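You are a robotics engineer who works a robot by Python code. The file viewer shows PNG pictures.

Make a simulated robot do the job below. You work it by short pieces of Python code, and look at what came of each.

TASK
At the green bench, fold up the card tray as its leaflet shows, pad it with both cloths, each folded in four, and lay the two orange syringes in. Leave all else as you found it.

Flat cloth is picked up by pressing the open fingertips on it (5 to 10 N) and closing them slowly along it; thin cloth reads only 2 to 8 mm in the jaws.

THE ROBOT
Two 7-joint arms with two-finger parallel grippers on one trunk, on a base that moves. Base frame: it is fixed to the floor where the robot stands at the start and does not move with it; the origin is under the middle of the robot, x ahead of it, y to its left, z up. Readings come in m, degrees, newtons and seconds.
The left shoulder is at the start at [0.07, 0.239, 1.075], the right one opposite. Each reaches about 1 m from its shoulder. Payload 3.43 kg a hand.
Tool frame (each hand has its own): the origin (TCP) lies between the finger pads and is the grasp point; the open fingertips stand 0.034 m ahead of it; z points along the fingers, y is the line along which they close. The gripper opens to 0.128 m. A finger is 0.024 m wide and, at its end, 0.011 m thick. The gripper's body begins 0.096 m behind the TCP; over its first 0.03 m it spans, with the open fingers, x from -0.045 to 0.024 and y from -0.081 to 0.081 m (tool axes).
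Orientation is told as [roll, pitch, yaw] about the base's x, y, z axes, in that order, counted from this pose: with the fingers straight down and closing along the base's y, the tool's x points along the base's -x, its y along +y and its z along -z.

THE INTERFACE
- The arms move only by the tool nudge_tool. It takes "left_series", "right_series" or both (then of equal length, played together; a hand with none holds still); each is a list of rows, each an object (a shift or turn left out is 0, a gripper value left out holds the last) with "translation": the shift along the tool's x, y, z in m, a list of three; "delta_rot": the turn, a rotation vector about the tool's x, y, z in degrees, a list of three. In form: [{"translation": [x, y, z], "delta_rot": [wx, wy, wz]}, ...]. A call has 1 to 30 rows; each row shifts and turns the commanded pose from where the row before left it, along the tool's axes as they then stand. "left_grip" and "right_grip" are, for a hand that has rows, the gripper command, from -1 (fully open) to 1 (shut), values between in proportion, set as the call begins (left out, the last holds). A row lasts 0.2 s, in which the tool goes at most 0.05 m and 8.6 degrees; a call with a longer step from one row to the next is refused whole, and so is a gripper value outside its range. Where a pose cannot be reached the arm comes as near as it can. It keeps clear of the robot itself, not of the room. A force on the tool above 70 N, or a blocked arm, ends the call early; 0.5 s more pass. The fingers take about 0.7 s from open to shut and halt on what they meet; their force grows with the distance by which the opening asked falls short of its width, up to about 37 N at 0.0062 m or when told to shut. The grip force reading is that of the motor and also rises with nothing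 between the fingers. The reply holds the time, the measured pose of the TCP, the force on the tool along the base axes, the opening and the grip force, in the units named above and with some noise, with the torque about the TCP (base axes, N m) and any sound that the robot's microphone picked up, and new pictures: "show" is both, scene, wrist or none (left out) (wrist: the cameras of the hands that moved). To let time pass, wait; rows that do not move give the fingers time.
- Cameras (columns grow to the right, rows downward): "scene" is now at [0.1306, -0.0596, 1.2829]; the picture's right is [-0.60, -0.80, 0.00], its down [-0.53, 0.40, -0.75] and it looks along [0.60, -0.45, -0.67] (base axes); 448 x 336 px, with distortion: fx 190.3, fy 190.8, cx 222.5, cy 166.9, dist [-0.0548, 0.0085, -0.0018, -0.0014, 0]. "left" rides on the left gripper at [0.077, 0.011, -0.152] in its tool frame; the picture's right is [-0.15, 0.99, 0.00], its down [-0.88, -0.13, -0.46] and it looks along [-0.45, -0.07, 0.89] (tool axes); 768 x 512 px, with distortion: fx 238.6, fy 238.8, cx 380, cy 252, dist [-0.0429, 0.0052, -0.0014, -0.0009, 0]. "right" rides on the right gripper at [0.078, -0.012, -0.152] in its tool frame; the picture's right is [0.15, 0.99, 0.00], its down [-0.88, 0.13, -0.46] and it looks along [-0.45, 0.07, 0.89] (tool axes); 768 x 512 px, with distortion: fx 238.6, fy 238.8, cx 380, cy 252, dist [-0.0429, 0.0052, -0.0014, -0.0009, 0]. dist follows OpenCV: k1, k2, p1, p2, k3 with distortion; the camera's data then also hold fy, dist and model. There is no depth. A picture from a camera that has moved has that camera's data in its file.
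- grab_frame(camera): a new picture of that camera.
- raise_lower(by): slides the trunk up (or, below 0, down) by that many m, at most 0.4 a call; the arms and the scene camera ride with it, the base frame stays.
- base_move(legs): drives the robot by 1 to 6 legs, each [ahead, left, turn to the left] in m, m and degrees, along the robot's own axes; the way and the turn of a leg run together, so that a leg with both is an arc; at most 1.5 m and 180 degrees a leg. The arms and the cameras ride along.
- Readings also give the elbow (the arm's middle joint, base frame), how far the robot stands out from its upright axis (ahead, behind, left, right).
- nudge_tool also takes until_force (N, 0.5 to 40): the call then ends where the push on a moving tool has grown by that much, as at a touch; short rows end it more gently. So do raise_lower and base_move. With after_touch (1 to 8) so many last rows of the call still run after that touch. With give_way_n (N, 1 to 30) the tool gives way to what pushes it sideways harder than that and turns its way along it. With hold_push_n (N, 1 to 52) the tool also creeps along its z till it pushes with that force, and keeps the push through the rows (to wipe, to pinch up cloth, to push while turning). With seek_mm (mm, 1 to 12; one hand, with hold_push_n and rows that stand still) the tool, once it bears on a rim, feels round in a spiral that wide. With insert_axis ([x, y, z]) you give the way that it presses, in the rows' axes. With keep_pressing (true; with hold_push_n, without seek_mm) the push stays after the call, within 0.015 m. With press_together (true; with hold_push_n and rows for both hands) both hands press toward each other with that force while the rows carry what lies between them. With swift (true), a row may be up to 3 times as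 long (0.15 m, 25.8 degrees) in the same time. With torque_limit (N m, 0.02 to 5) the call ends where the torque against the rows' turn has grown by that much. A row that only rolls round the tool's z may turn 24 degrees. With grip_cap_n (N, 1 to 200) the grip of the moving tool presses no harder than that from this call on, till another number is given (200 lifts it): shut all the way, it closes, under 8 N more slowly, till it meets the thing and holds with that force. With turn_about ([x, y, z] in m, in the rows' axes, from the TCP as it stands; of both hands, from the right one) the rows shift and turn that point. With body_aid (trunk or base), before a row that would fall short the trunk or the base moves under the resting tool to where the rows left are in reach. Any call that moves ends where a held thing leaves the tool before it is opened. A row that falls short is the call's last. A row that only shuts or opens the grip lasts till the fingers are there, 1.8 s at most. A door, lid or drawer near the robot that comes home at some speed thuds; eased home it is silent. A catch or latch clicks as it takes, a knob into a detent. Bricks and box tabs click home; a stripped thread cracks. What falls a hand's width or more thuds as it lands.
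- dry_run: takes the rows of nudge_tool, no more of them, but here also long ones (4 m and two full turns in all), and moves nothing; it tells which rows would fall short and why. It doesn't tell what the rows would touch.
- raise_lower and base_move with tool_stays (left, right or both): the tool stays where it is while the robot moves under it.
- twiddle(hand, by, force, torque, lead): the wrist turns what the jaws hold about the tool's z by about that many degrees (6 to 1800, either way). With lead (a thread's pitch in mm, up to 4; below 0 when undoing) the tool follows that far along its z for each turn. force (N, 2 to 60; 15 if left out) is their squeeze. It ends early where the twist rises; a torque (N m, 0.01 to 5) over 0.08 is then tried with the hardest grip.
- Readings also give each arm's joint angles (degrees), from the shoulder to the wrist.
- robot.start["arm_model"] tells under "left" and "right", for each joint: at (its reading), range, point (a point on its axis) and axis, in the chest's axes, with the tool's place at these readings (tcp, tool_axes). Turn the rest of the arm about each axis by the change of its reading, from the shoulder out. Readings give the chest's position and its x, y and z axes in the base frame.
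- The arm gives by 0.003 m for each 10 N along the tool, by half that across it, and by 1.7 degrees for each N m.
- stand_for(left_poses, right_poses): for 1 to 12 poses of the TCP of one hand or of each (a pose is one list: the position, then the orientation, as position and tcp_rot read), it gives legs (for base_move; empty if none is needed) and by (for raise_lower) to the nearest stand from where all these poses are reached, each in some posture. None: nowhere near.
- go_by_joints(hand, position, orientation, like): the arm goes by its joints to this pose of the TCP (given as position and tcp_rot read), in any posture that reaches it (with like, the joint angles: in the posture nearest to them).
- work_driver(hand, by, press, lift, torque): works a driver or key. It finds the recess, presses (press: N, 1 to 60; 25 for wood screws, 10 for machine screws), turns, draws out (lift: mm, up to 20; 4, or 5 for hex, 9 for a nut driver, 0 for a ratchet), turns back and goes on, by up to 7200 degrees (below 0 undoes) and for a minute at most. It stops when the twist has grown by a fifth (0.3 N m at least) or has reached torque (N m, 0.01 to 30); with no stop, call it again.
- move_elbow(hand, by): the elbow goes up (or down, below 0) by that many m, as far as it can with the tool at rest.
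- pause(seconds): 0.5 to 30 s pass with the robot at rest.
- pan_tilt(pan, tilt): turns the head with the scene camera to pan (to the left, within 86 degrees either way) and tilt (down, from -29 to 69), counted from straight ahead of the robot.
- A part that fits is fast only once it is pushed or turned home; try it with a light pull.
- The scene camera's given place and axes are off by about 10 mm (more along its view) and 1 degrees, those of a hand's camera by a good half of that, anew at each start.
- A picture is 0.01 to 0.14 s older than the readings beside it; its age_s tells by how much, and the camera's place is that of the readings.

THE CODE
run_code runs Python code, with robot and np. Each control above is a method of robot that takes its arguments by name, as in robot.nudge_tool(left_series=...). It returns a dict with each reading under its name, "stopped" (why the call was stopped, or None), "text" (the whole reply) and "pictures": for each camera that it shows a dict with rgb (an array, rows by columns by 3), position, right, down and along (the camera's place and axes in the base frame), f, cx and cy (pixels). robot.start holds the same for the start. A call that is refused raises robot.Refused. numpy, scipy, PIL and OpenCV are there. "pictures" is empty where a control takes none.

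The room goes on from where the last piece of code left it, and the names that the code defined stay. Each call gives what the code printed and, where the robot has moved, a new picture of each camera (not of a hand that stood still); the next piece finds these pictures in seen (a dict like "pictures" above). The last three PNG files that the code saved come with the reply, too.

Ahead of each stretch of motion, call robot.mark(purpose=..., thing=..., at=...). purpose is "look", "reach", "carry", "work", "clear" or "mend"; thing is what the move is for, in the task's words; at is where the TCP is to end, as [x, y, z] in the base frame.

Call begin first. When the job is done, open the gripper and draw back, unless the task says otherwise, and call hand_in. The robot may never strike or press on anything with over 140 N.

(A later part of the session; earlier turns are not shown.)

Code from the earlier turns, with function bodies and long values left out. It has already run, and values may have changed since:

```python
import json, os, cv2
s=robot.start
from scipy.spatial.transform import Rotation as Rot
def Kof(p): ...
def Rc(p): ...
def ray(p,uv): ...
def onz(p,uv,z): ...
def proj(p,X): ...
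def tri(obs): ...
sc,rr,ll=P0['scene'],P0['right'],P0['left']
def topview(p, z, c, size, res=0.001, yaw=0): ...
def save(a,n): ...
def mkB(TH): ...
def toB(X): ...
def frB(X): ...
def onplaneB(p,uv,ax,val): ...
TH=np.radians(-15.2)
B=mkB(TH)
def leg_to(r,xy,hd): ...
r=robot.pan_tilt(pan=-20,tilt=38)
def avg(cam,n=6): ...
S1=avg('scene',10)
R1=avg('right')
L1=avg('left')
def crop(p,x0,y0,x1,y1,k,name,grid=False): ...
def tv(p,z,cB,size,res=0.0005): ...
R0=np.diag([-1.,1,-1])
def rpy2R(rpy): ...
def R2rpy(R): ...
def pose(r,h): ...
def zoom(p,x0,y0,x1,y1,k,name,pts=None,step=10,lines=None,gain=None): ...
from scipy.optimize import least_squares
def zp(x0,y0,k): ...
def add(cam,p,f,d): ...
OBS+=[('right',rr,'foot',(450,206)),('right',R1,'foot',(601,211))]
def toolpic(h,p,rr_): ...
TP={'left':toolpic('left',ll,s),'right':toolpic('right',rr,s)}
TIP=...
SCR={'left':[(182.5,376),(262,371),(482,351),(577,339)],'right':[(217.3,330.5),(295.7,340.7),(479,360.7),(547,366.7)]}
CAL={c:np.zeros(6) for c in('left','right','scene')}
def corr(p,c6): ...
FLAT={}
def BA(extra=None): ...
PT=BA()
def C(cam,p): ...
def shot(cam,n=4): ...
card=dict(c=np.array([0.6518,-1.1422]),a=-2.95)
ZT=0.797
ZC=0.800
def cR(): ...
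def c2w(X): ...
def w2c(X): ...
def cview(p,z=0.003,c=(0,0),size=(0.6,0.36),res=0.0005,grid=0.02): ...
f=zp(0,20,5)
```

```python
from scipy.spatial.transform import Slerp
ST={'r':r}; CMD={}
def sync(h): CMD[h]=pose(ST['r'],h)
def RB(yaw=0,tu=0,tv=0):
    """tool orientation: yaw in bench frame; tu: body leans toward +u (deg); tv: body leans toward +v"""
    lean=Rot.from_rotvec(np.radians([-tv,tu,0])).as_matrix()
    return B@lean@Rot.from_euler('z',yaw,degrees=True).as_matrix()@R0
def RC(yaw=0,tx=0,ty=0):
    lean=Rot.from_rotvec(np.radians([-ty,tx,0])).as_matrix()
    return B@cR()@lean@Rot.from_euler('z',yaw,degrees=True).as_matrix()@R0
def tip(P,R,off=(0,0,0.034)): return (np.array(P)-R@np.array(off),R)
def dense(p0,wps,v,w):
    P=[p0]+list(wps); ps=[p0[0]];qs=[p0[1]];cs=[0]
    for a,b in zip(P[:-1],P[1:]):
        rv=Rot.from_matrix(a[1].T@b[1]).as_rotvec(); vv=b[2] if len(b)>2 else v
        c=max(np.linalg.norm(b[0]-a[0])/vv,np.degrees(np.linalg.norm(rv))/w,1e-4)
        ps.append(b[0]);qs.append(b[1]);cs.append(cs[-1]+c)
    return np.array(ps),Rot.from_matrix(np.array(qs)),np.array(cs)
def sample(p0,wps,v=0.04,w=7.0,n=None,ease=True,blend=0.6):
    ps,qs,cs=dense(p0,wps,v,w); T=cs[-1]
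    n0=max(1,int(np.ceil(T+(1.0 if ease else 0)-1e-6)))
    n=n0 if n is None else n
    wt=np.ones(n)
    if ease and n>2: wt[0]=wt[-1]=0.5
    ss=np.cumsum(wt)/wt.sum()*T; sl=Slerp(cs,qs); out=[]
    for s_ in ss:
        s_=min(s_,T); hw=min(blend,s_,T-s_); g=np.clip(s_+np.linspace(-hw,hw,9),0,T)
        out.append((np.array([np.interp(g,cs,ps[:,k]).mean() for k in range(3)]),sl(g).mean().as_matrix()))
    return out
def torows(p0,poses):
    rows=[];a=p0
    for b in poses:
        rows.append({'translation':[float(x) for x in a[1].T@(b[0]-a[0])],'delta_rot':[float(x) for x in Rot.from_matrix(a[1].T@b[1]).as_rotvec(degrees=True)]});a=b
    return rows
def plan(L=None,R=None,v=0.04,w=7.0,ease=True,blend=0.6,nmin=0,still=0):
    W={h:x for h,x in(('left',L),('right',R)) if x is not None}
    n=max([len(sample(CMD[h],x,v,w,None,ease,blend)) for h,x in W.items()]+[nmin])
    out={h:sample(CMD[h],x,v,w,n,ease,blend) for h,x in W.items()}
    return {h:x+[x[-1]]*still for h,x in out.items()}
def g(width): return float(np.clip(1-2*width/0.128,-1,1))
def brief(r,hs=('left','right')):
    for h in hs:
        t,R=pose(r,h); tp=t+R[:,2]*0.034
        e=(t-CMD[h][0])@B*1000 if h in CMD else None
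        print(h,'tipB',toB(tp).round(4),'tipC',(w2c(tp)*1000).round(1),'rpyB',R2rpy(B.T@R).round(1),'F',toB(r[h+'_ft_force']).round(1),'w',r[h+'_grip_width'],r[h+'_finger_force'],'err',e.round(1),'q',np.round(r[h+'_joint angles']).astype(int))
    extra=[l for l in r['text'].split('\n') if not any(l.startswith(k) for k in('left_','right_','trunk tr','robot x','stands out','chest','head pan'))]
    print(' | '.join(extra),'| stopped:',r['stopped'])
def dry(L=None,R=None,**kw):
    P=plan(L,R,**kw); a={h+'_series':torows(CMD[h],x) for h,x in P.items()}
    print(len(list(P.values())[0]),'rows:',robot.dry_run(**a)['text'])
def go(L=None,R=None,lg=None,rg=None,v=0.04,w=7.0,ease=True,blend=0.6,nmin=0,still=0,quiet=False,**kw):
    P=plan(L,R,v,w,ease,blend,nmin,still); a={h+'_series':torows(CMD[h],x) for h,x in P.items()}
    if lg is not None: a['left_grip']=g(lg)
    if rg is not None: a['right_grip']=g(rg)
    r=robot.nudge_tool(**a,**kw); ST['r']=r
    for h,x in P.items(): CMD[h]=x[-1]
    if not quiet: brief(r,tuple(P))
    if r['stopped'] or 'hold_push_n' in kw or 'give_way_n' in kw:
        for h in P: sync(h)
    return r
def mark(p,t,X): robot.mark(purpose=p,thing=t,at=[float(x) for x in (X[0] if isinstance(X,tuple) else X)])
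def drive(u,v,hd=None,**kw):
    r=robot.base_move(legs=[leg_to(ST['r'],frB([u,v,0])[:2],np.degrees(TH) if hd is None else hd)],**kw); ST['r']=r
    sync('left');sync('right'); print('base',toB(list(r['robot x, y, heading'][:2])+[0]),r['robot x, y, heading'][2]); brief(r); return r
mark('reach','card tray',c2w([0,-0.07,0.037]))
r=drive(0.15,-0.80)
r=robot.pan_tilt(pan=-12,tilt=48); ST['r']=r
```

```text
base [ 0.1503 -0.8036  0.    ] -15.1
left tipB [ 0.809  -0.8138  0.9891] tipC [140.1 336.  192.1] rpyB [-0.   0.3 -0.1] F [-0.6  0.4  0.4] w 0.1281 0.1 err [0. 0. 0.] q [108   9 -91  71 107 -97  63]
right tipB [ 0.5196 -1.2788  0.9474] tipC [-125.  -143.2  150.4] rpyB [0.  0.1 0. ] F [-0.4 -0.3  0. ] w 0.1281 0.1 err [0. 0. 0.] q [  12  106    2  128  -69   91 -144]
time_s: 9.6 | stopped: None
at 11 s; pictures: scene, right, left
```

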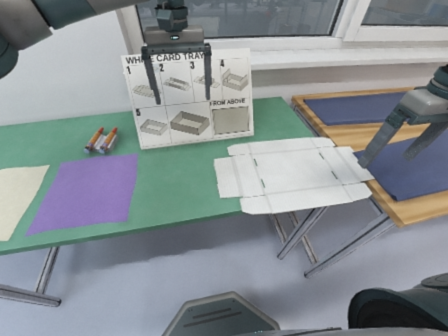

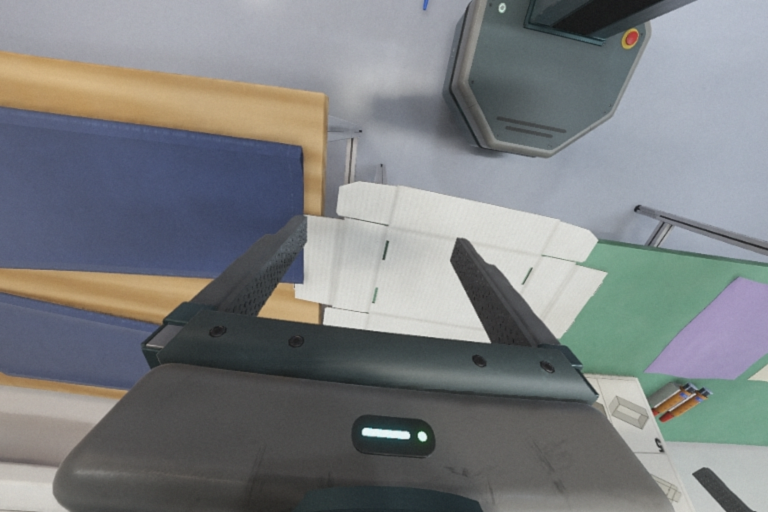

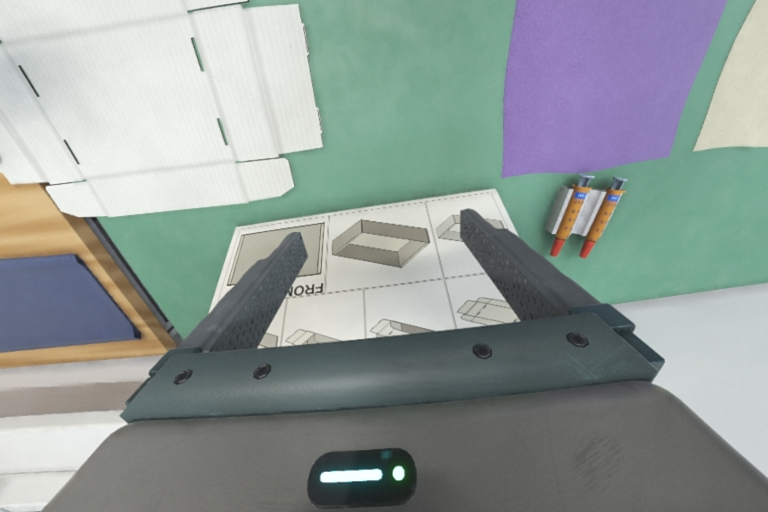

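```python
L2=shot('left',6);R2=shot('right',6);S2=shot('scene',8)
def planeview(p,O,ex,ey,w,h,res):
    u,v=np.meshgrid(np.arange(int(w/res)),np.arange(int(h/res)))
    X=(O+u[...,None]*res*ex+v[...,None]*res*ey).reshape(-1,3)
    Xc=(X-p['position'])@Rc(p); x=Xc[:,0]/Xc[:,2];y=Xc[:,1]/Xc[:,2];r2=x*x+y*y
    k1,k2,p1,p2,k3=p['dist']; rad=1+k1*r2+k2*r2**2
    mx=p['f']*(x*rad+2*p1*x*y+p2*(r2+2*x*x))+p['cx'];my=p['fy']*(y*rad+p1*(r2+2*y*y)+2*p2*x*y)+p['cy']
    return cv2.remap(p['rgb'],mx.reshape(u.shape).astype('f4'),my.reshape(u.shape).astype('f4'),cv2.INTER_CUBIC)
TL=tri([(S2,(121.5,56)),(C('scene',sc),(838/3,183/3))]);print(toB(TL[0]),TL[1])
BL,BR=PT['leafBL'],PT['leafBR']; ex=(BR-BL)/np.linalg.norm(BR-BL); ey=BL-TL[0]; ey-=ex*(ey@ex); H=np.linalg.norm(ey); ey/=H; print(H,toB(ey))
save(planeview(L2,BL-ey*H,ex,ey,0.42,H,0.0004),'a.png')
save(planeview(S2,BL-ey*H,ex,ey,0.42,H,0.0004),'b.png')
zoom(R2,260,170,420,340,6,'c.png')
print('pen',toB(onz(R2,(426,9),0.008)))
```

```text
[ 0.9852 -0.6409  1.0606] [0.5, 0.3]
0.29860049400682986 [-0.4965 -0.0061 -0.868 ]
pen [ 0.0124 -1.1937  0.008 ]
at 11 s; pictures: a.png, b.png, c.png
```

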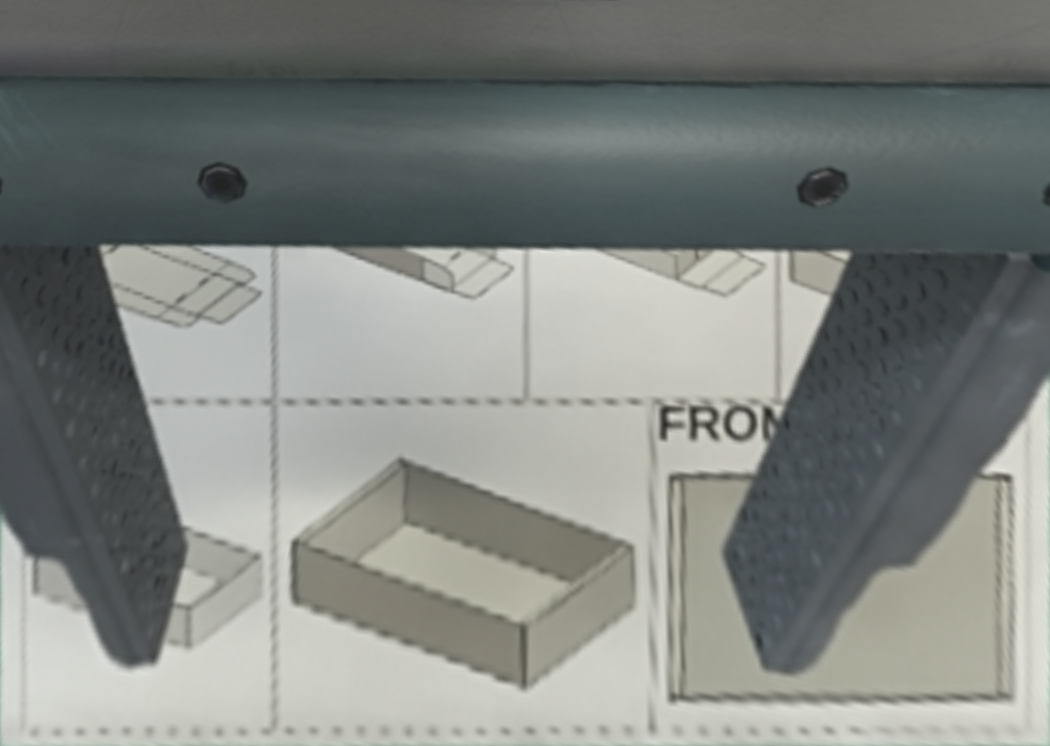

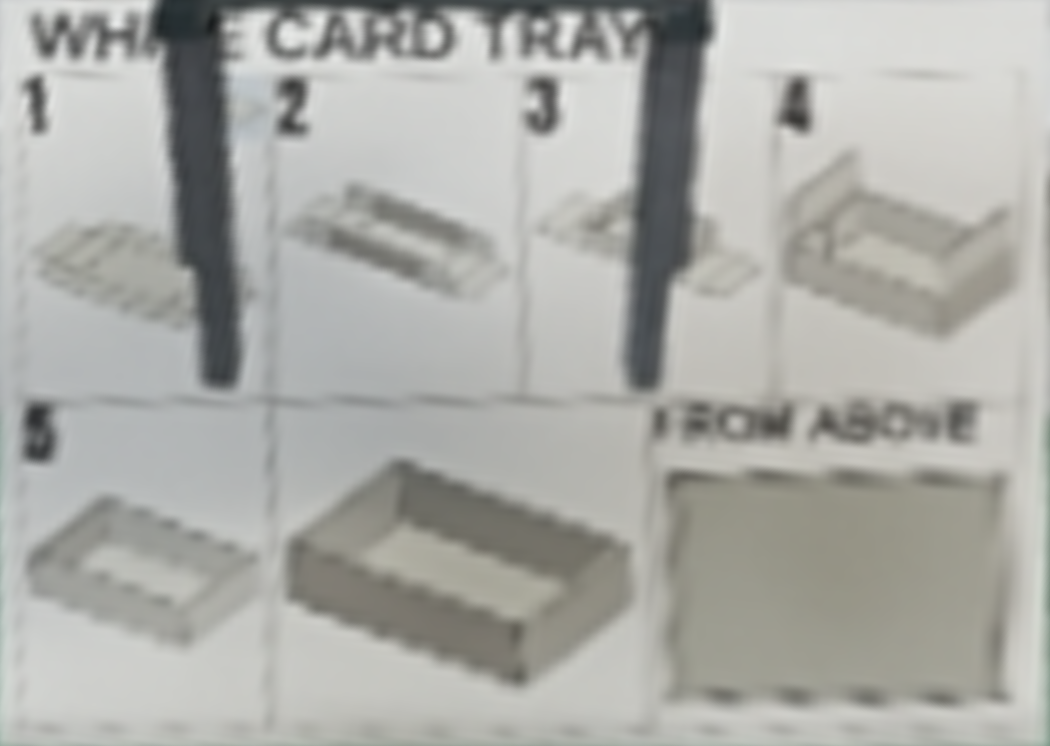

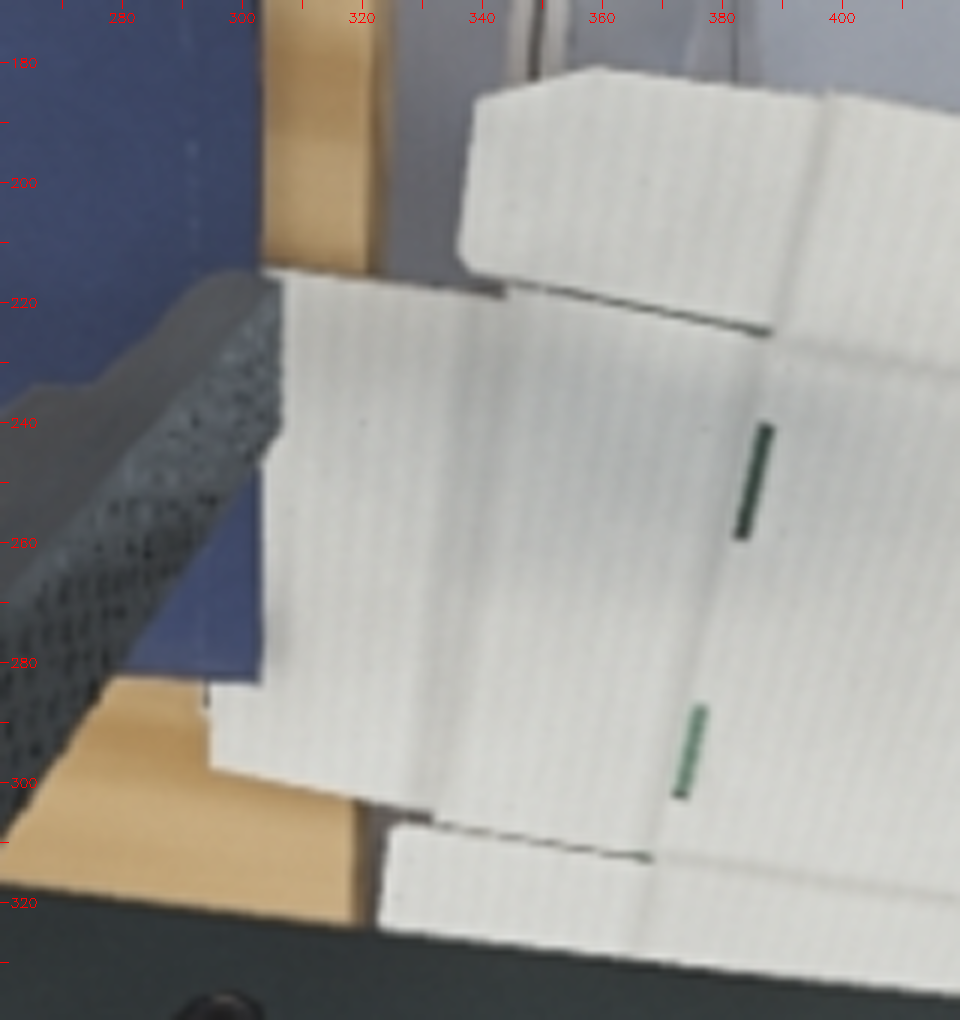

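```python
def dryl(L=None,R=None):
    a={}
    n=max(len(x) for x in(L,R) if x)
    for h,x in(('left',L),('right',R)):
        if x: a[h+'_series']=torows(CMD[h],list(x)+[x[-1]]*(n-len(x)))
    print(robot.dry_run(**a)['text'])
pr0=tip(c2w([0,-0.07,0.012]),RC(0))
old=dict(card); card=dict(c=np.array([0.648,-0.925]),a=0.0)
pr1=tip(c2w([0,-0.07,0.003]),RC(0))
for yy in (0.09,0.075,0.06):
    Rl=RC(-90,3)
    lh=tip(c2w([0.11,yy,0.10]),Rl); l1=tip(c2w([0.09,yy,0.003]),Rl); l2=tip(c2w([0.0,yy,0.03]),Rl); l3=tip(c2w([0.0,yy,0.1]),Rl); l4=tip(c2w([-0.1,yy,0.0]),RC(-90,-3))
    dryl(L=[lh,lh,l1,l2,l3,l4],R=[pr0,pr1])
card=old
```

```text
every row is in reach
every row is in reach
every row is in reach
at 11 s; pictures: scene
```

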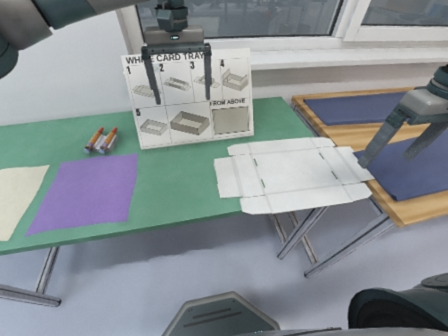

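```python
old=dict(card); card=dict(c=np.array([0.648,-0.925]),a=0.0)
for yy in (0.04,0.02):
    Rl=RC(-90,3)
    lh=tip(c2w([0.11,yy,0.10]),Rl); l1=tip(c2w([0.09,yy,0.003]),Rl); l2=tip(c2w([0.0,yy,0.03]),Rl)
    dryl(L=[lh,lh,l1,l2],R=[pr0,pr1])
lh=tip(c2w([0.10,0.095,0.09]),RC(-90,3))
card=old
mark('reach','card tray',pr0)
r=go(L=[lh],R=[tip(c2w([-0.01,-0.075,0.06]),RC(0)),pr0],rg=0.075,lg=0.10)
r=go(R=[tip(c2w([0,-0.07,-0.004]),RC(0))],v=0.003,ease=False,until_force=5)
```

```text
every row is in reach
every row is in reach
left tipB [ 0.7469 -0.83    0.8877] tipC [ 78.9 316.7  90.7] rpyB [ -3.    0.1 -89.8] F [0.8 1.3 0.5] w 0.0999 0.1 err [-1.1 -0.   0.7] q [ 98  11 -88  87 100 -95 -14]
right tipB [ 0.647  -1.2117  0.8098] tipC [ -1.3 -69.7  12.8] rpyB [ 0.   0.3 -2.7] F [-0.3 -0.3  0.4] w 0.0756 0.0 err [-1.1  0.4  0.8] q [ -40  126   22  118  -75   58 -134]
time_s: 14.9 | left joints allow a turn about the tool's z of: [150.0, -190.0] | right joints allow a turn about the tool's z of: [320.0, -40.0] | stopped: None
right tipB [ 0.6476 -1.2118  0.803 ] tipC [ -0.6 -69.7   6. ] rpyB [-0.1  0.3 -2.7] F [-0.  -0.7  1.9] w 0.0753 0.0 err [-0.4  0.4 10. ] q [ -41  126   22  118  -76   57 -134]
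time_s: 16.5 | right joints allow a turn about the tool's z of: [320.0, -40.0] | stopped in row 5 (right hand): the force on the tool changed by as much as was asked; the commanded pose now lies on the row's line, as far along as the tool got | stopped: stopped in row 5 (right hand): the force on the tool changed by as much as was asked; the commanded pose now lies on the row's line, as far along as the tool got
at 17 s; pictures: scene, right, left
```

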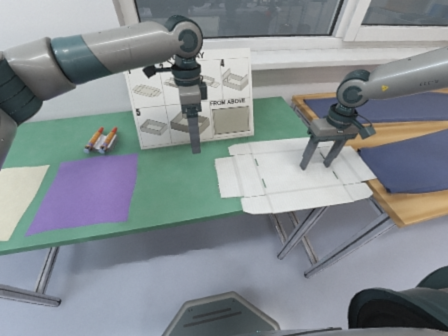

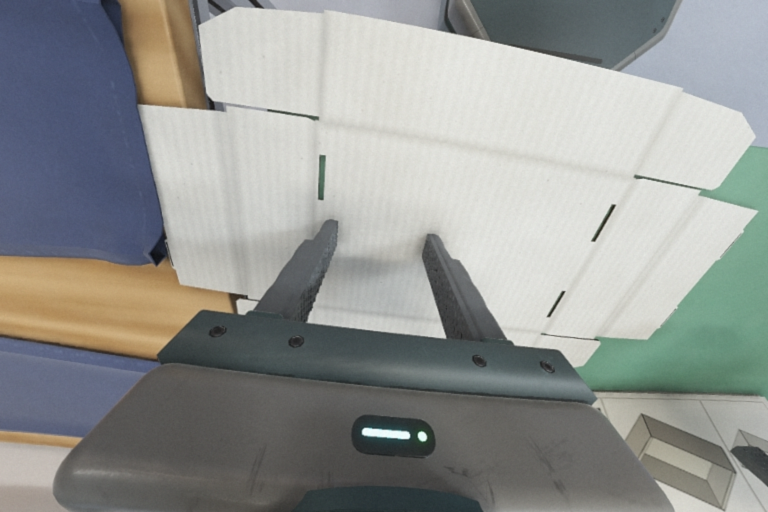

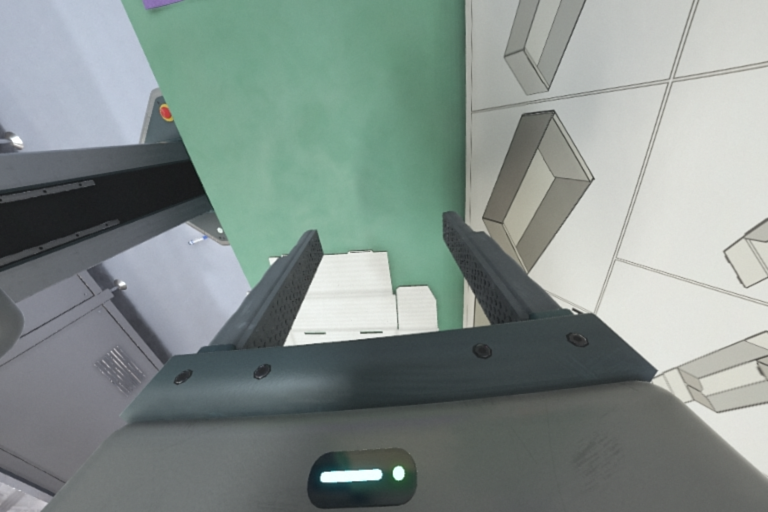

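```python
R3=shot('right',6);S3=shot('scene',8);L3=shot('left',4)
a=tv(S2,0.803,(0.65,-1.5),(0.6,0.6),0.001);b=tv(S3,0.803,(0.65,-1.5),(0.6,0.6),0.001)
c=tv(R2,0.803,(0.65,-1.5),(0.6,0.6),0.001);d=tv(R3,0.803,(0.65,-1.5),(0.6,0.6),0.001)
save(np.vstack([np.hstack([a,b]),np.hstack([c,d])]),'a.png')
t,R=pose(ST['r'],'right');w=0.0753/2
pts=proj(R3,np.array([(x,y,0.034) for y in(-w,w) for x in (-0.0113,0.0113)])@R.T+t)
cp=[(-.0614,.1215),(-.0275,.1215),(.0275,.1215),(.0614,.1215),(-.0614,-.1215),(-.0275,-.1215),(-.0858,.1265),(-.0858,-.1265),(-.1465,.127),(-.1465,-.127),(-.078,.2595),(.078,.2595)]
zoom(R3,280,0,768,360,3,'b.png',pts=np.vstack([pts,proj(R3,[c2w([x,y,0.003]) for x,y in cp])]),step=20)
```

```text
at 17 s; pictures: a.png, b.png
```

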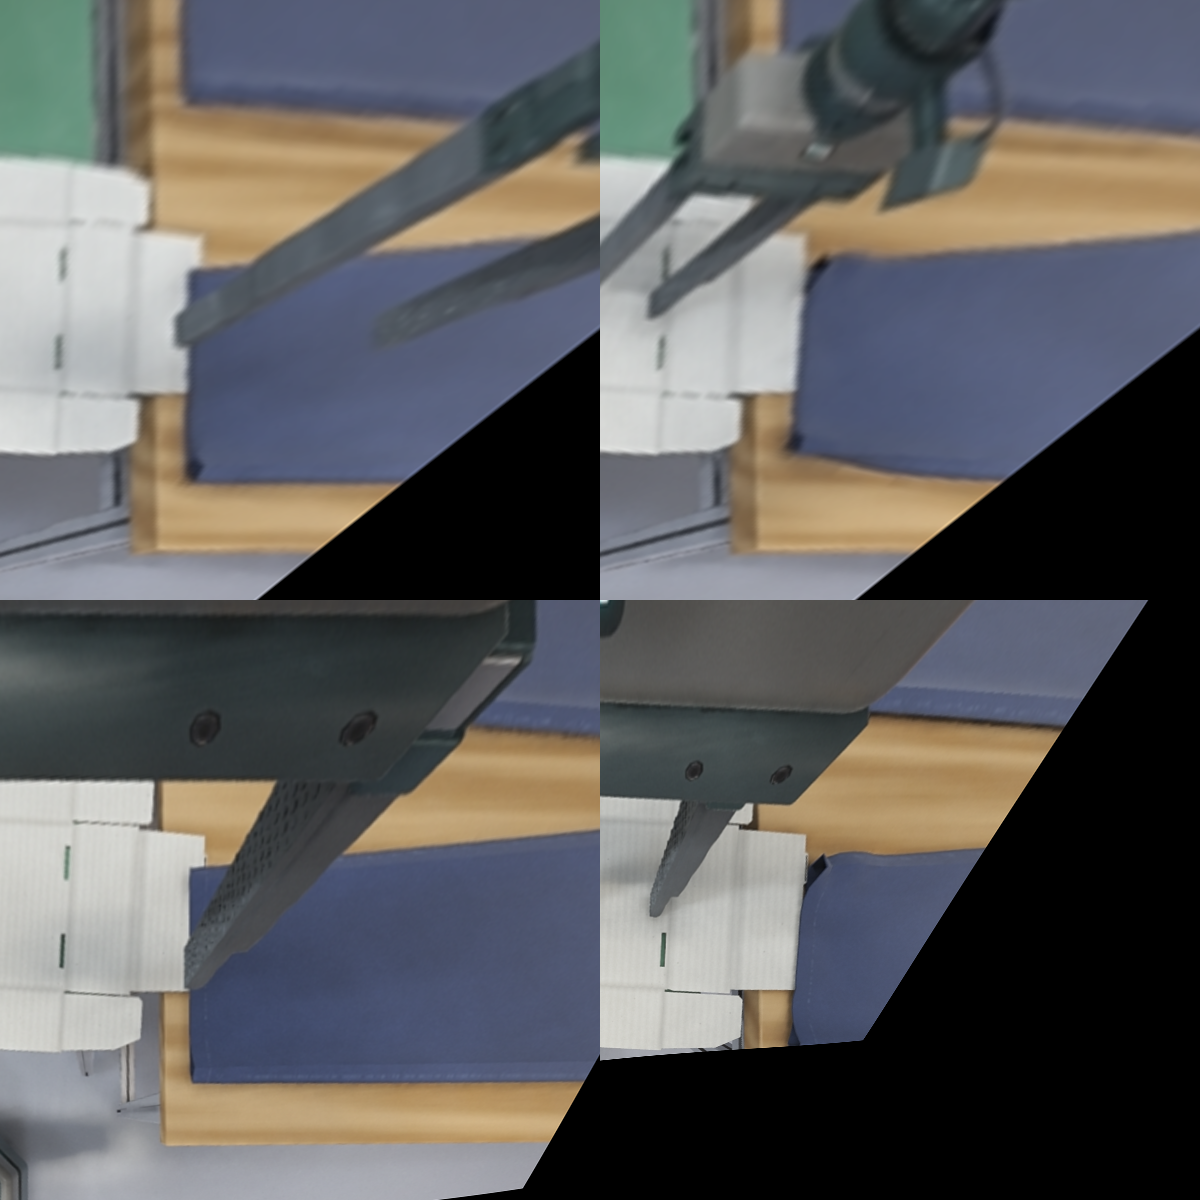

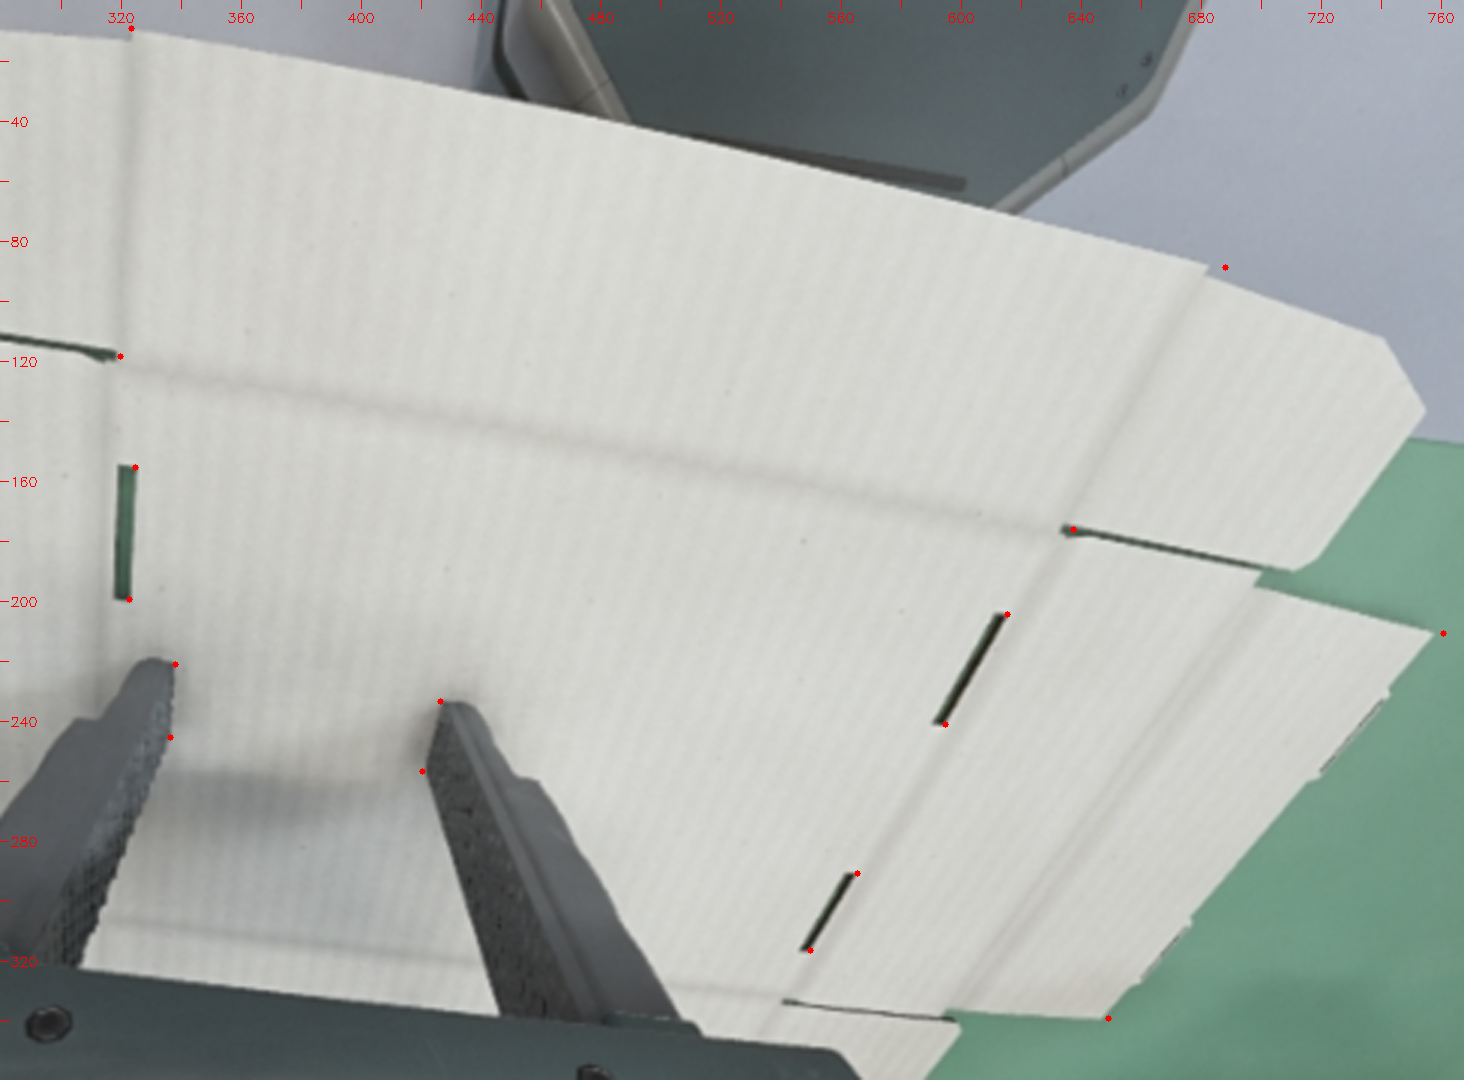

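```python
z0=CMD['right'][0][2]
card=dict(c=np.array([0.648,-0.925]),a=0.0)
tp=c2w([0,-0.07,0]); tp[2]=z0
mark('carry','card tray',tp)
r=go(R=[(tp,RC(0))],v=0.02,hold_push_n=8)
```

```text
right tipB [ 0.6478 -0.995   0.8029] tipC [ -0.2 -70.    5.9] rpyB [ 0.  -0.2 -0.2] F [-1.1 -3.6  8.8] w 0.0753 0.0 err [-0.4 -0.  -0.1] q [ -55  148   43  124  -78   54 -104]
time_s: 19.8 | right joints allow a turn about the tool's z of: [270.0, -70.0] | stopped: None
at 20 s; pictures: scene, right
```

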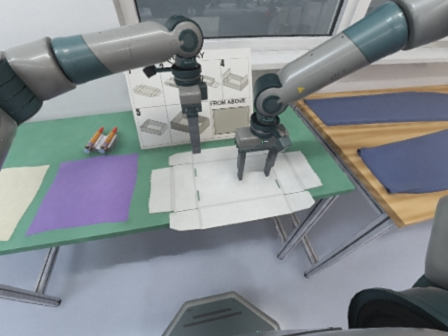

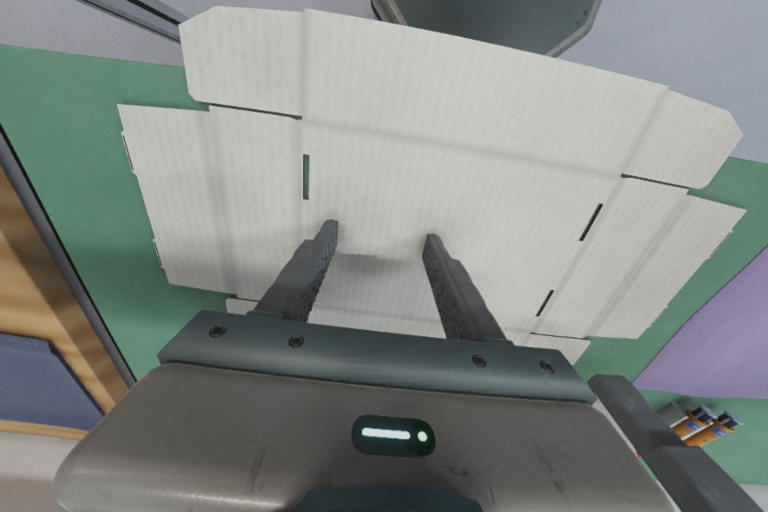

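```python
mark('work','card tray',CMD['right'])
r=go(R=[CMD['right']],nmin=4,hold_push_n=20,keep_pressing=True)
R4=shot('right',6);L4=shot('left',6)
def flatlines():
    Ls=[]
    for sx in(1,-1):
        for sy in(1,-1):
            Ls.append([(sx*.0275,sy*.1195),(sx*.0615,sy*.1195),(sx*.0615,sy*.1235),(sx*.0275,sy*.1235),(sx*.0275,sy*.1195)])
            Ls.append([(0,sy*.2595),(sx*.078,sy*.2595),(sx*.0815,sy*.193),(sx*.085,sy*.193),(sx*.085,sy*.126)])
            Ls.append([(sx*.087,sy*.126),(sx*.087,sy*.202),(sx*.091,sy*.205),(sx*.129,sy*.205),(sx*.1406,sy*.1805),(sx*.1465,sy*.126),(sx*.1465,0)])
    return Ls
def dens(L,n=6): 
    L=np.array(L,float); return np.vstack([np.linspace(a,b,n) for a,b in zip(L[:-1],L[1:])])
def findslots(p,guess=None):
    a=cview(p,size=(0.4,0.2),res=0.00025); gr=a.astype(float)[...,0]; h,w=gr.shape; out={}
    for sx in(1,-1):
        for sy in(1,-1):
            X=int(w/2-sy*.1215/0.00025);Y=int(h/2-sx*.0445/0.00025)
            sub=gr[Y-100:Y+100,X-80:X+80]; m=(sub<np.median(sub)*0.7).astype('u1')
            n,lab,st,ce=cv2.connectedComponentsWithStats(m)
            for i in range(1,n):
                if 115<st[i,3]<155 and st[i,2]<40:
                    out[(sx,sy)]=np.array([(h/2-(Y-100+ce[i,1]))*0.00025,(w/2-(X-80+ce[i,0]))*0.00025])
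    return out
def fitcard(ps,apply=True):
    A=[];Bv=[]
    for p in ps:
        o=findslots(p); print({k:(v*1000).round(1) for k,v in o.items()})
        for (sx,sy),v in o.items(): A.append([sx*.0445,sy*.1215]);Bv.append(v)
    A=np.array(A);Bv=np.array(Bv);a0=A-A.mean(0);b0=Bv-Bv.mean(0)
    an=np.arctan2((a0[:,0]*b0[:,1]-a0[:,1]*b0[:,0]).sum(),(a0*b0).sum()); M=np.array([[np.cos(an),-np.sin(an)],[np.sin(an),np.cos(an)]])
    t=Bv.mean(0)-M@A.mean(0)
    if apply: card['c']=card['c']+cR()[:2,:2]@t; card['a']+=np.degrees(an)
    print('shift',t*1000,np.degrees(an),card)
fitcard([R4,L4])
zoom(L4,0,0,768,512,2,'a.png',lines=[proj(L4,[c2w([x,y,0.003]) for x,y in dens(L)]) for L in flatlines()],step=20)
zoom(R4,0,0,768,512,2,'b.png',lines=[proj(R4,[c2w([x,y,0.003]) for x,y in dens(L)]) for L in flatlines()],step=20)
```

```text
right tipB [ 0.6477 -0.9951  0.8028] tipC [ -0.3 -70.1   5.8] rpyB [-0.1 -0.3 -0.2] F [-0.5 -5.8 21.1] w 0.0753 0.0 err [-0.1 -0.  -0.1] q [ -56  148   44  124  -78   54 -104]
time_s: 20.7 | right joints allow a turn about the tool's z of: [270.0, -70.0] | stopped: None
{(1, 1): array([ 47.8, 106.5]), (-1, 1): array([-41.2, 107.3]), (-1, -1): array([ -43.2, -136.1])}
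{(1, 1): array([ 45.3, 104.5]), (-1, 1): array([-44. , 105.2])}
shift [  1.5627 -15.4443] -0.2327772460600461 {'c': array([ 0.6496, -0.9404]), 'a': np.float64(-0.2327772460600461)}
at 21 s; pictures: scene, a.png, b.png
```

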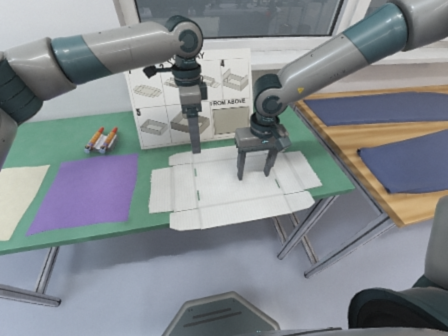

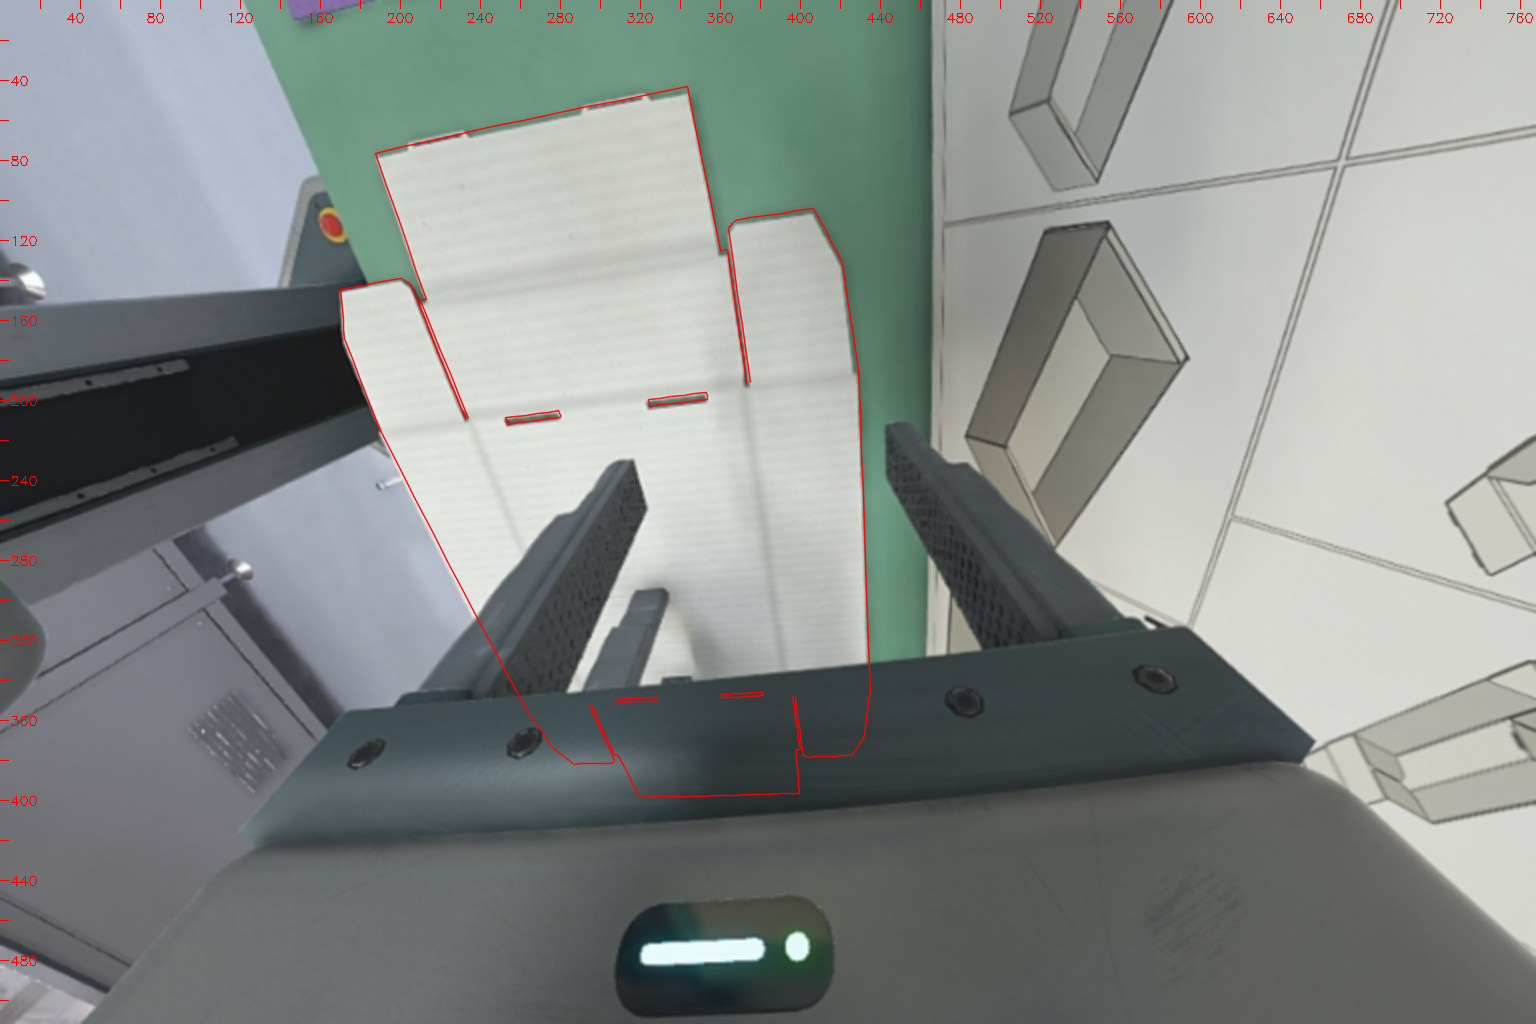

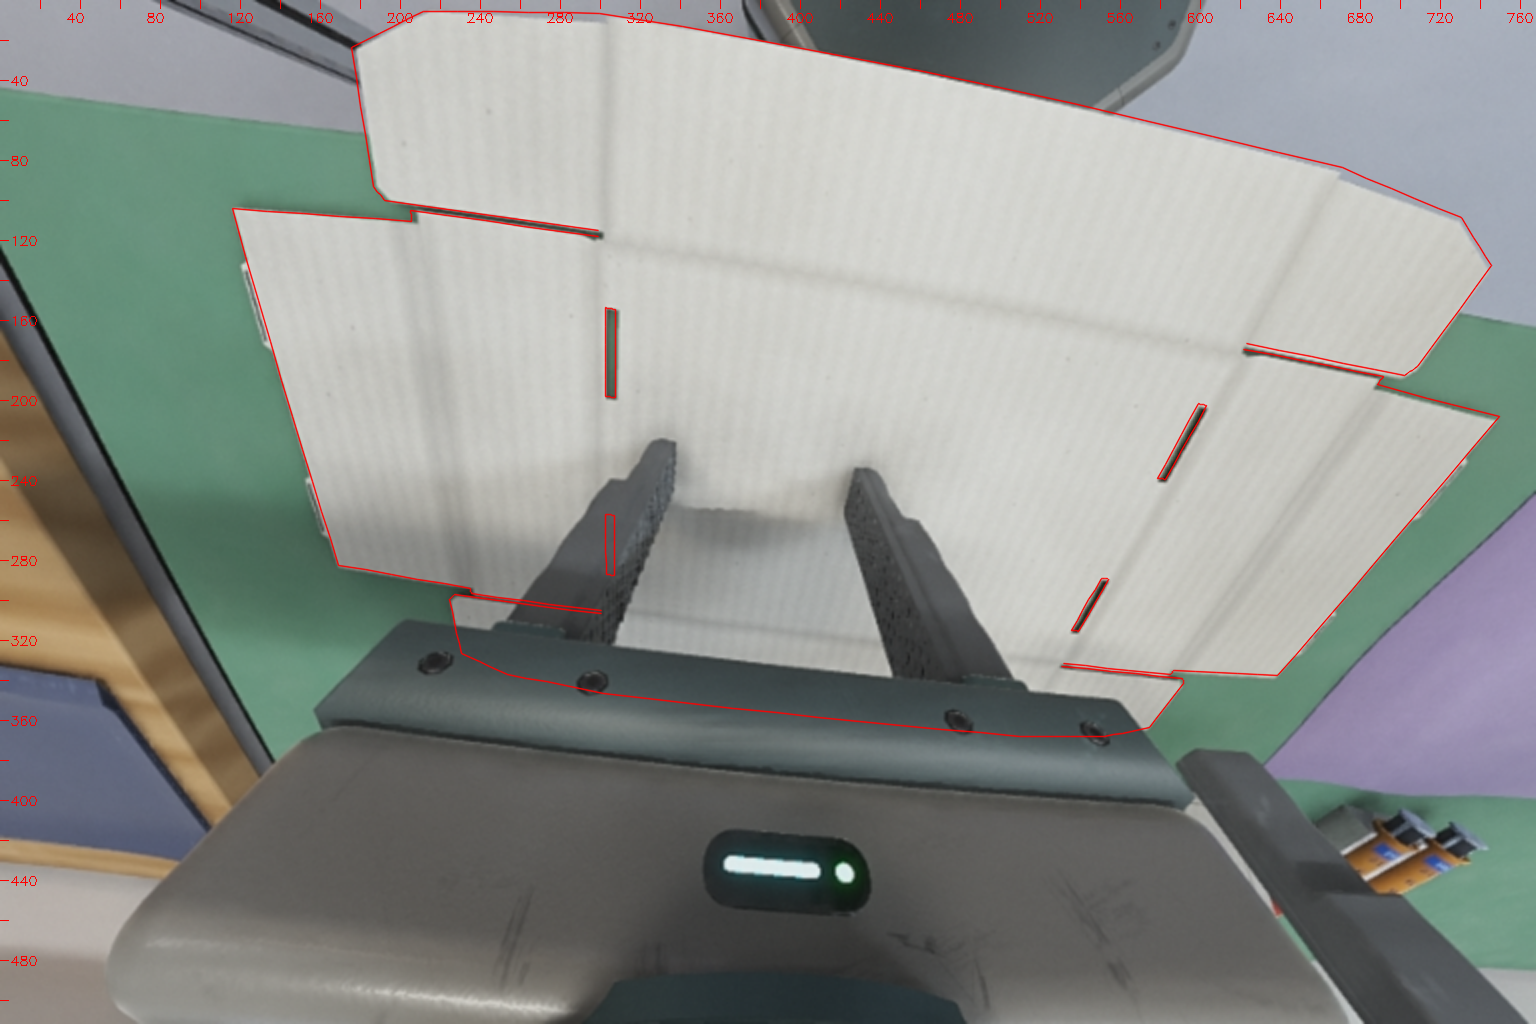

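```python
YW=0.098; Rl=RC(-90,3); offF=(0,0.05,0.034)
e0=tip(c2w([0.153,YW,0.011]),Rl,offF)
mark('reach','card tray, far long wall',e0)
r=go(L=[e0],v=0.03)
r=go(L=[tip(c2w([0.153,YW,-0.003]),Rl,offF)],v=0.002,ease=False,until_force=3)
def padC(h,off): t,R=pose(ST['r'],h); return w2c(t+R@np.array(off))
print(padC('left',offF)*1000)
```

```text
left tipB [ 0.7514 -0.8419  0.8116] tipC [101.5  98.9  14.6] rpyB [ -3.    0.1 -89.8] F [1.4 0.5 0.1] w 0.0999 0.0 err [-1.6  0.9  1. ] q [ 91  10 -90  86  94 -91 -14]
time_s: 22.0 | left joints allow a turn about the tool's z of: [150.0, -190.0] | stopped: None
left tipB [ 0.7522 -0.8419  0.8026] tipC [102.2  99.    5.6] rpyB [ -2.9   0.  -89.8] F [ 0.4  1.1 -0.4] w 0.0999 0.1 err [-0.9  1.   6. ] q [ 90  10 -91  86  93 -90 -14]
time_s: 24.0 | left joints allow a turn about the tool's z of: [150.0, -190.0] | stopped in row 7 (left hand): the force on the tool changed by as much as was asked; the commanded pose now lies on the row's line, as far along as the tool got | stopped: stopped in row 7 (left hand): the force on the tool changed by as much as was asked; the commanded pose now lies on the row's line, as far along as the tool got
[152.1582  99.3459   3.1139]
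at 24 s; pictures: scene, left
```

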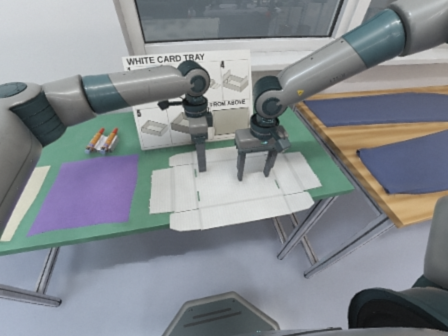

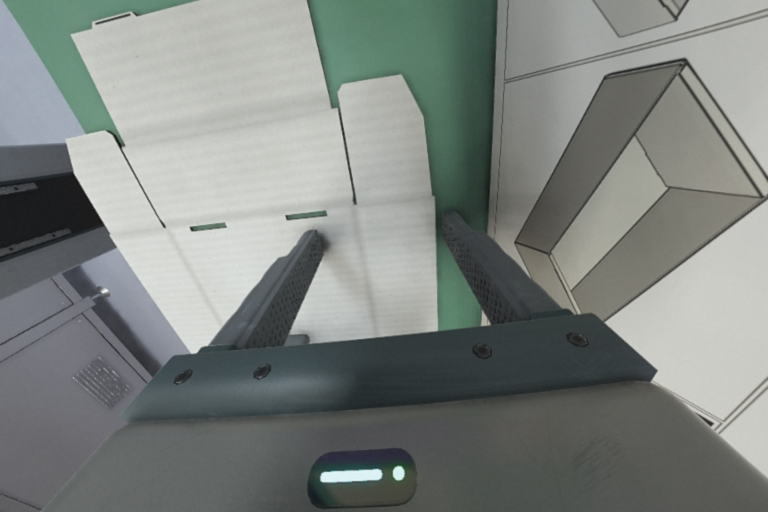

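```python
import inspect
src='''
def BA2():
    ids=sorted({o[2] for o in OBS}); X0=[]
    for i in ids:
        ob=[(corr(o[1],CAL[o[0]]),o[3]) for o in OBS if o[2]==i]
        X0.append(tri(ob)[0] if len(ob)>1 else onz(*ob[0],0.803))
    x0=np.r_[CAL['left'],CAL['right'],CAL['scene'],[0.023,-0.103,0.029,0.053,0.94,0.0],np.ravel(X0)]
    def res(x,pr=False):
        Cc={'left':x[:6],'right':x[6:12],'scene':x[12:18]};xs,zs,y1,y2,wf,dz=x[18:24];X=x[24:].reshape(-1,3);out=[];cache={}
        for c,p,i,uv in OBS:
            if id(p) not in cache: cache[id(p)]=corr(p,Cc[c])
            e=proj(cache[id(p)],X[ids.index(i)])[0]-uv; out+=list(e/0.6)
            if pr and np.linalg.norm(e)>1.3: print(c,i,e)
        for h in('left','right'):
            q=corr(TP[h],Cc[h])
            for Xt,uv in TIP[h]:
                e=proj(q,np.array(Xt)*[wf,1,1]+[0,0,dz])[0]-uv; out+=list(e/0.6)
                if pr: print(h,'tip',e)
            for y,uv in zip((-y2,-y1,y1,y2),SCR[h]):
                e=proj(q,(xs,y,zs))[0]-uv; out+=list(e/1.0)
            out+=list(Cc[h][:3]/0.005)+list(Cc[h][3:]/0.008)
        out+=list(Cc['scene'][:3]/0.01)+list(Cc['scene'][3:]/0.015)+[dz/0.003,(wf-1)/0.05]
        for i,(z,sg) in FLAT.items(): out.append((X[ids.index(i),2]-z)/sg)
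        return np.array(out)
    so=least_squares(res,x0,loss='soft_l1',x_scale=0.01); x=so.x; res(x,True)
    CAL.update({'left':x[:6],'right':x[6:12],'scene':x[12:18]})
    for c in CAL: print(c,CAL[c][:3]*1000,np.degrees(CAL[c][3:]))
    print(x[18:24]); return dict(zip(ids,x[24:].reshape(-1,3)))
'''
exec(src)
L5r=avg('left',6);R5r=avg('right',6)
# slot centres as shared close points
for cam,pr_ in (('left',L5r),('right',R5r)):
    p=C(cam,pr_)
    for k,v in findslots(p).items(): OBS.append((cam,pr_,'s5_%d_%d'%k,proj(p,c2w([v[0],v[1],0.003]))[0]))
for i in {o[2] for o in OBS}:
    if i.startswith(('slot','s5_','inL','cutLN','earFL')): FLAT[i]=(0.8028,0.0007)
PT=BA2(); ZT=0.7998
L5=C('left',L5r);R5=C('right',R5r); fitcard([L5,R5])
for k in('cFL','cFR','cNL','cNR','pFL','pFR','pNL','pNR','syrL','syrR'): print(k,toB(PT[k]))
print(padC('left',offF)*1000)
```

```text
left tip [-0.4512 -0.1729]
left tip [ 0.259  -0.2674]
left tip [-0.4363  0.2422]
left tip [-0.7403  0.1294]
right tip [0.2948 0.3836]
right tip [0.0862 0.033 ]
right tip [ 0.7124 -0.1917]
right tip [-0.2263  0.5263]
left [-0.8303  0.0151  5.8981] [-0.2977  0.1747 -0.371 ]
right [ 1.8751 -2.5982 -7.0515] [ 0.2819 -0.611  -0.1151]
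scene [-3.4242  2.2781  4.1861] [-0.0616  0.2262 -1.2369]
[ 0.0225 -0.1049  0.0293  0.0534  0.9383 -0.0022]
{(1, 1): array([ 44.3, 121. ]), (-1, 1): array([-44.9, 121.2])}
{(-1, 1): array([-43.4, 122.2]), (-1, -1): array([ -44.4, -120.6])}
shift [0.0667 0.1613] -0.0841964218423696 {'c': array([ 0.6496, -0.9403]), 'a': np.float64(-0.3169736679024157)}
cFL [ 0.8209 -0.0747  0.801 ]
cFR [ 0.8197 -0.3353  0.7999]
cNL [ 0.5582 -0.0701  0.7997]
cNR [ 0.557  -0.3303  0.8006]
pFL [ 0.8238 -0.3698  0.7997]
pFR [ 0.8215 -0.6299  0.8006]
pNL [ 0.562  -0.3654  0.7996]
pNR [ 0.5606 -0.6243  0.802 ]
syrL [ 0.9687 -0.4864  0.8213]
syrR [ 0.958  -0.5394  0.8209]
[151.9455  99.4081   0.3139]
at 24 s; pictures: none, as the robot has not moved
```

```python
mark('work','card tray, far long wall',tip(c2w([0.145,0.099,0.0]),Rl,offF))
p0=CMD['left']
r=go(L=[(p0[0]+B@cR()@np.array([-0.010,0,0]),p0[1])],v=0.0012,ease=False,until_force=4)
print(padC('left',offF)*1000); brief(r,('right',))
```

```text
left tipB [ 0.7458 -0.8418  0.8025] tipC [95.7 99.   2.7] rpyB [ -2.6   0.1 -89.8] F [0.9 1.1 0.3] w 0.1002 0.3 err [ 3.5 -0.1 -0.1] q [ 90  10 -91  87  93 -89 -12]
time_s: 26.3 | left joints allow a turn about the tool's z of: [150.0, -180.0] | stopped in row 9 (left hand): the force on the tool changed by as much as was asked; the commanded pose now lies on the row's line, as far along as the tool got | stopped: stopped in row 9 (left hand): the force on the tool changed by as much as was asked; the commanded pose now lies on the row's line, as far along as the tool got
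[145.6101  99.4256   0.4669]
right tipB [ 0.6475 -0.9949  0.8028] tipC [ -1.9 -54.6   3. ] rpyB [ 0.  -0.3 -0.1] F [-1.2 -3.5 20.4] w 0.0753 0.1 err [-0.2  0.1  0. ] q [ -57  147   45  124  -79   55 -103]
time_s: 26.3 | left joints allow a turn about the tool's z of: [150.0, -180.0] | stopped in row 9 (left hand): the force on the tool changed by as much as was asked; the commanded pose now lies on the row's line, as far along as the tool got | stopped: stopped in row 9 (left hand): the force on the tool changed by as much as was asked; the commanded pose now lies on the row's line, as far along as the tool got
at 26 s; pictures: scene, left
```

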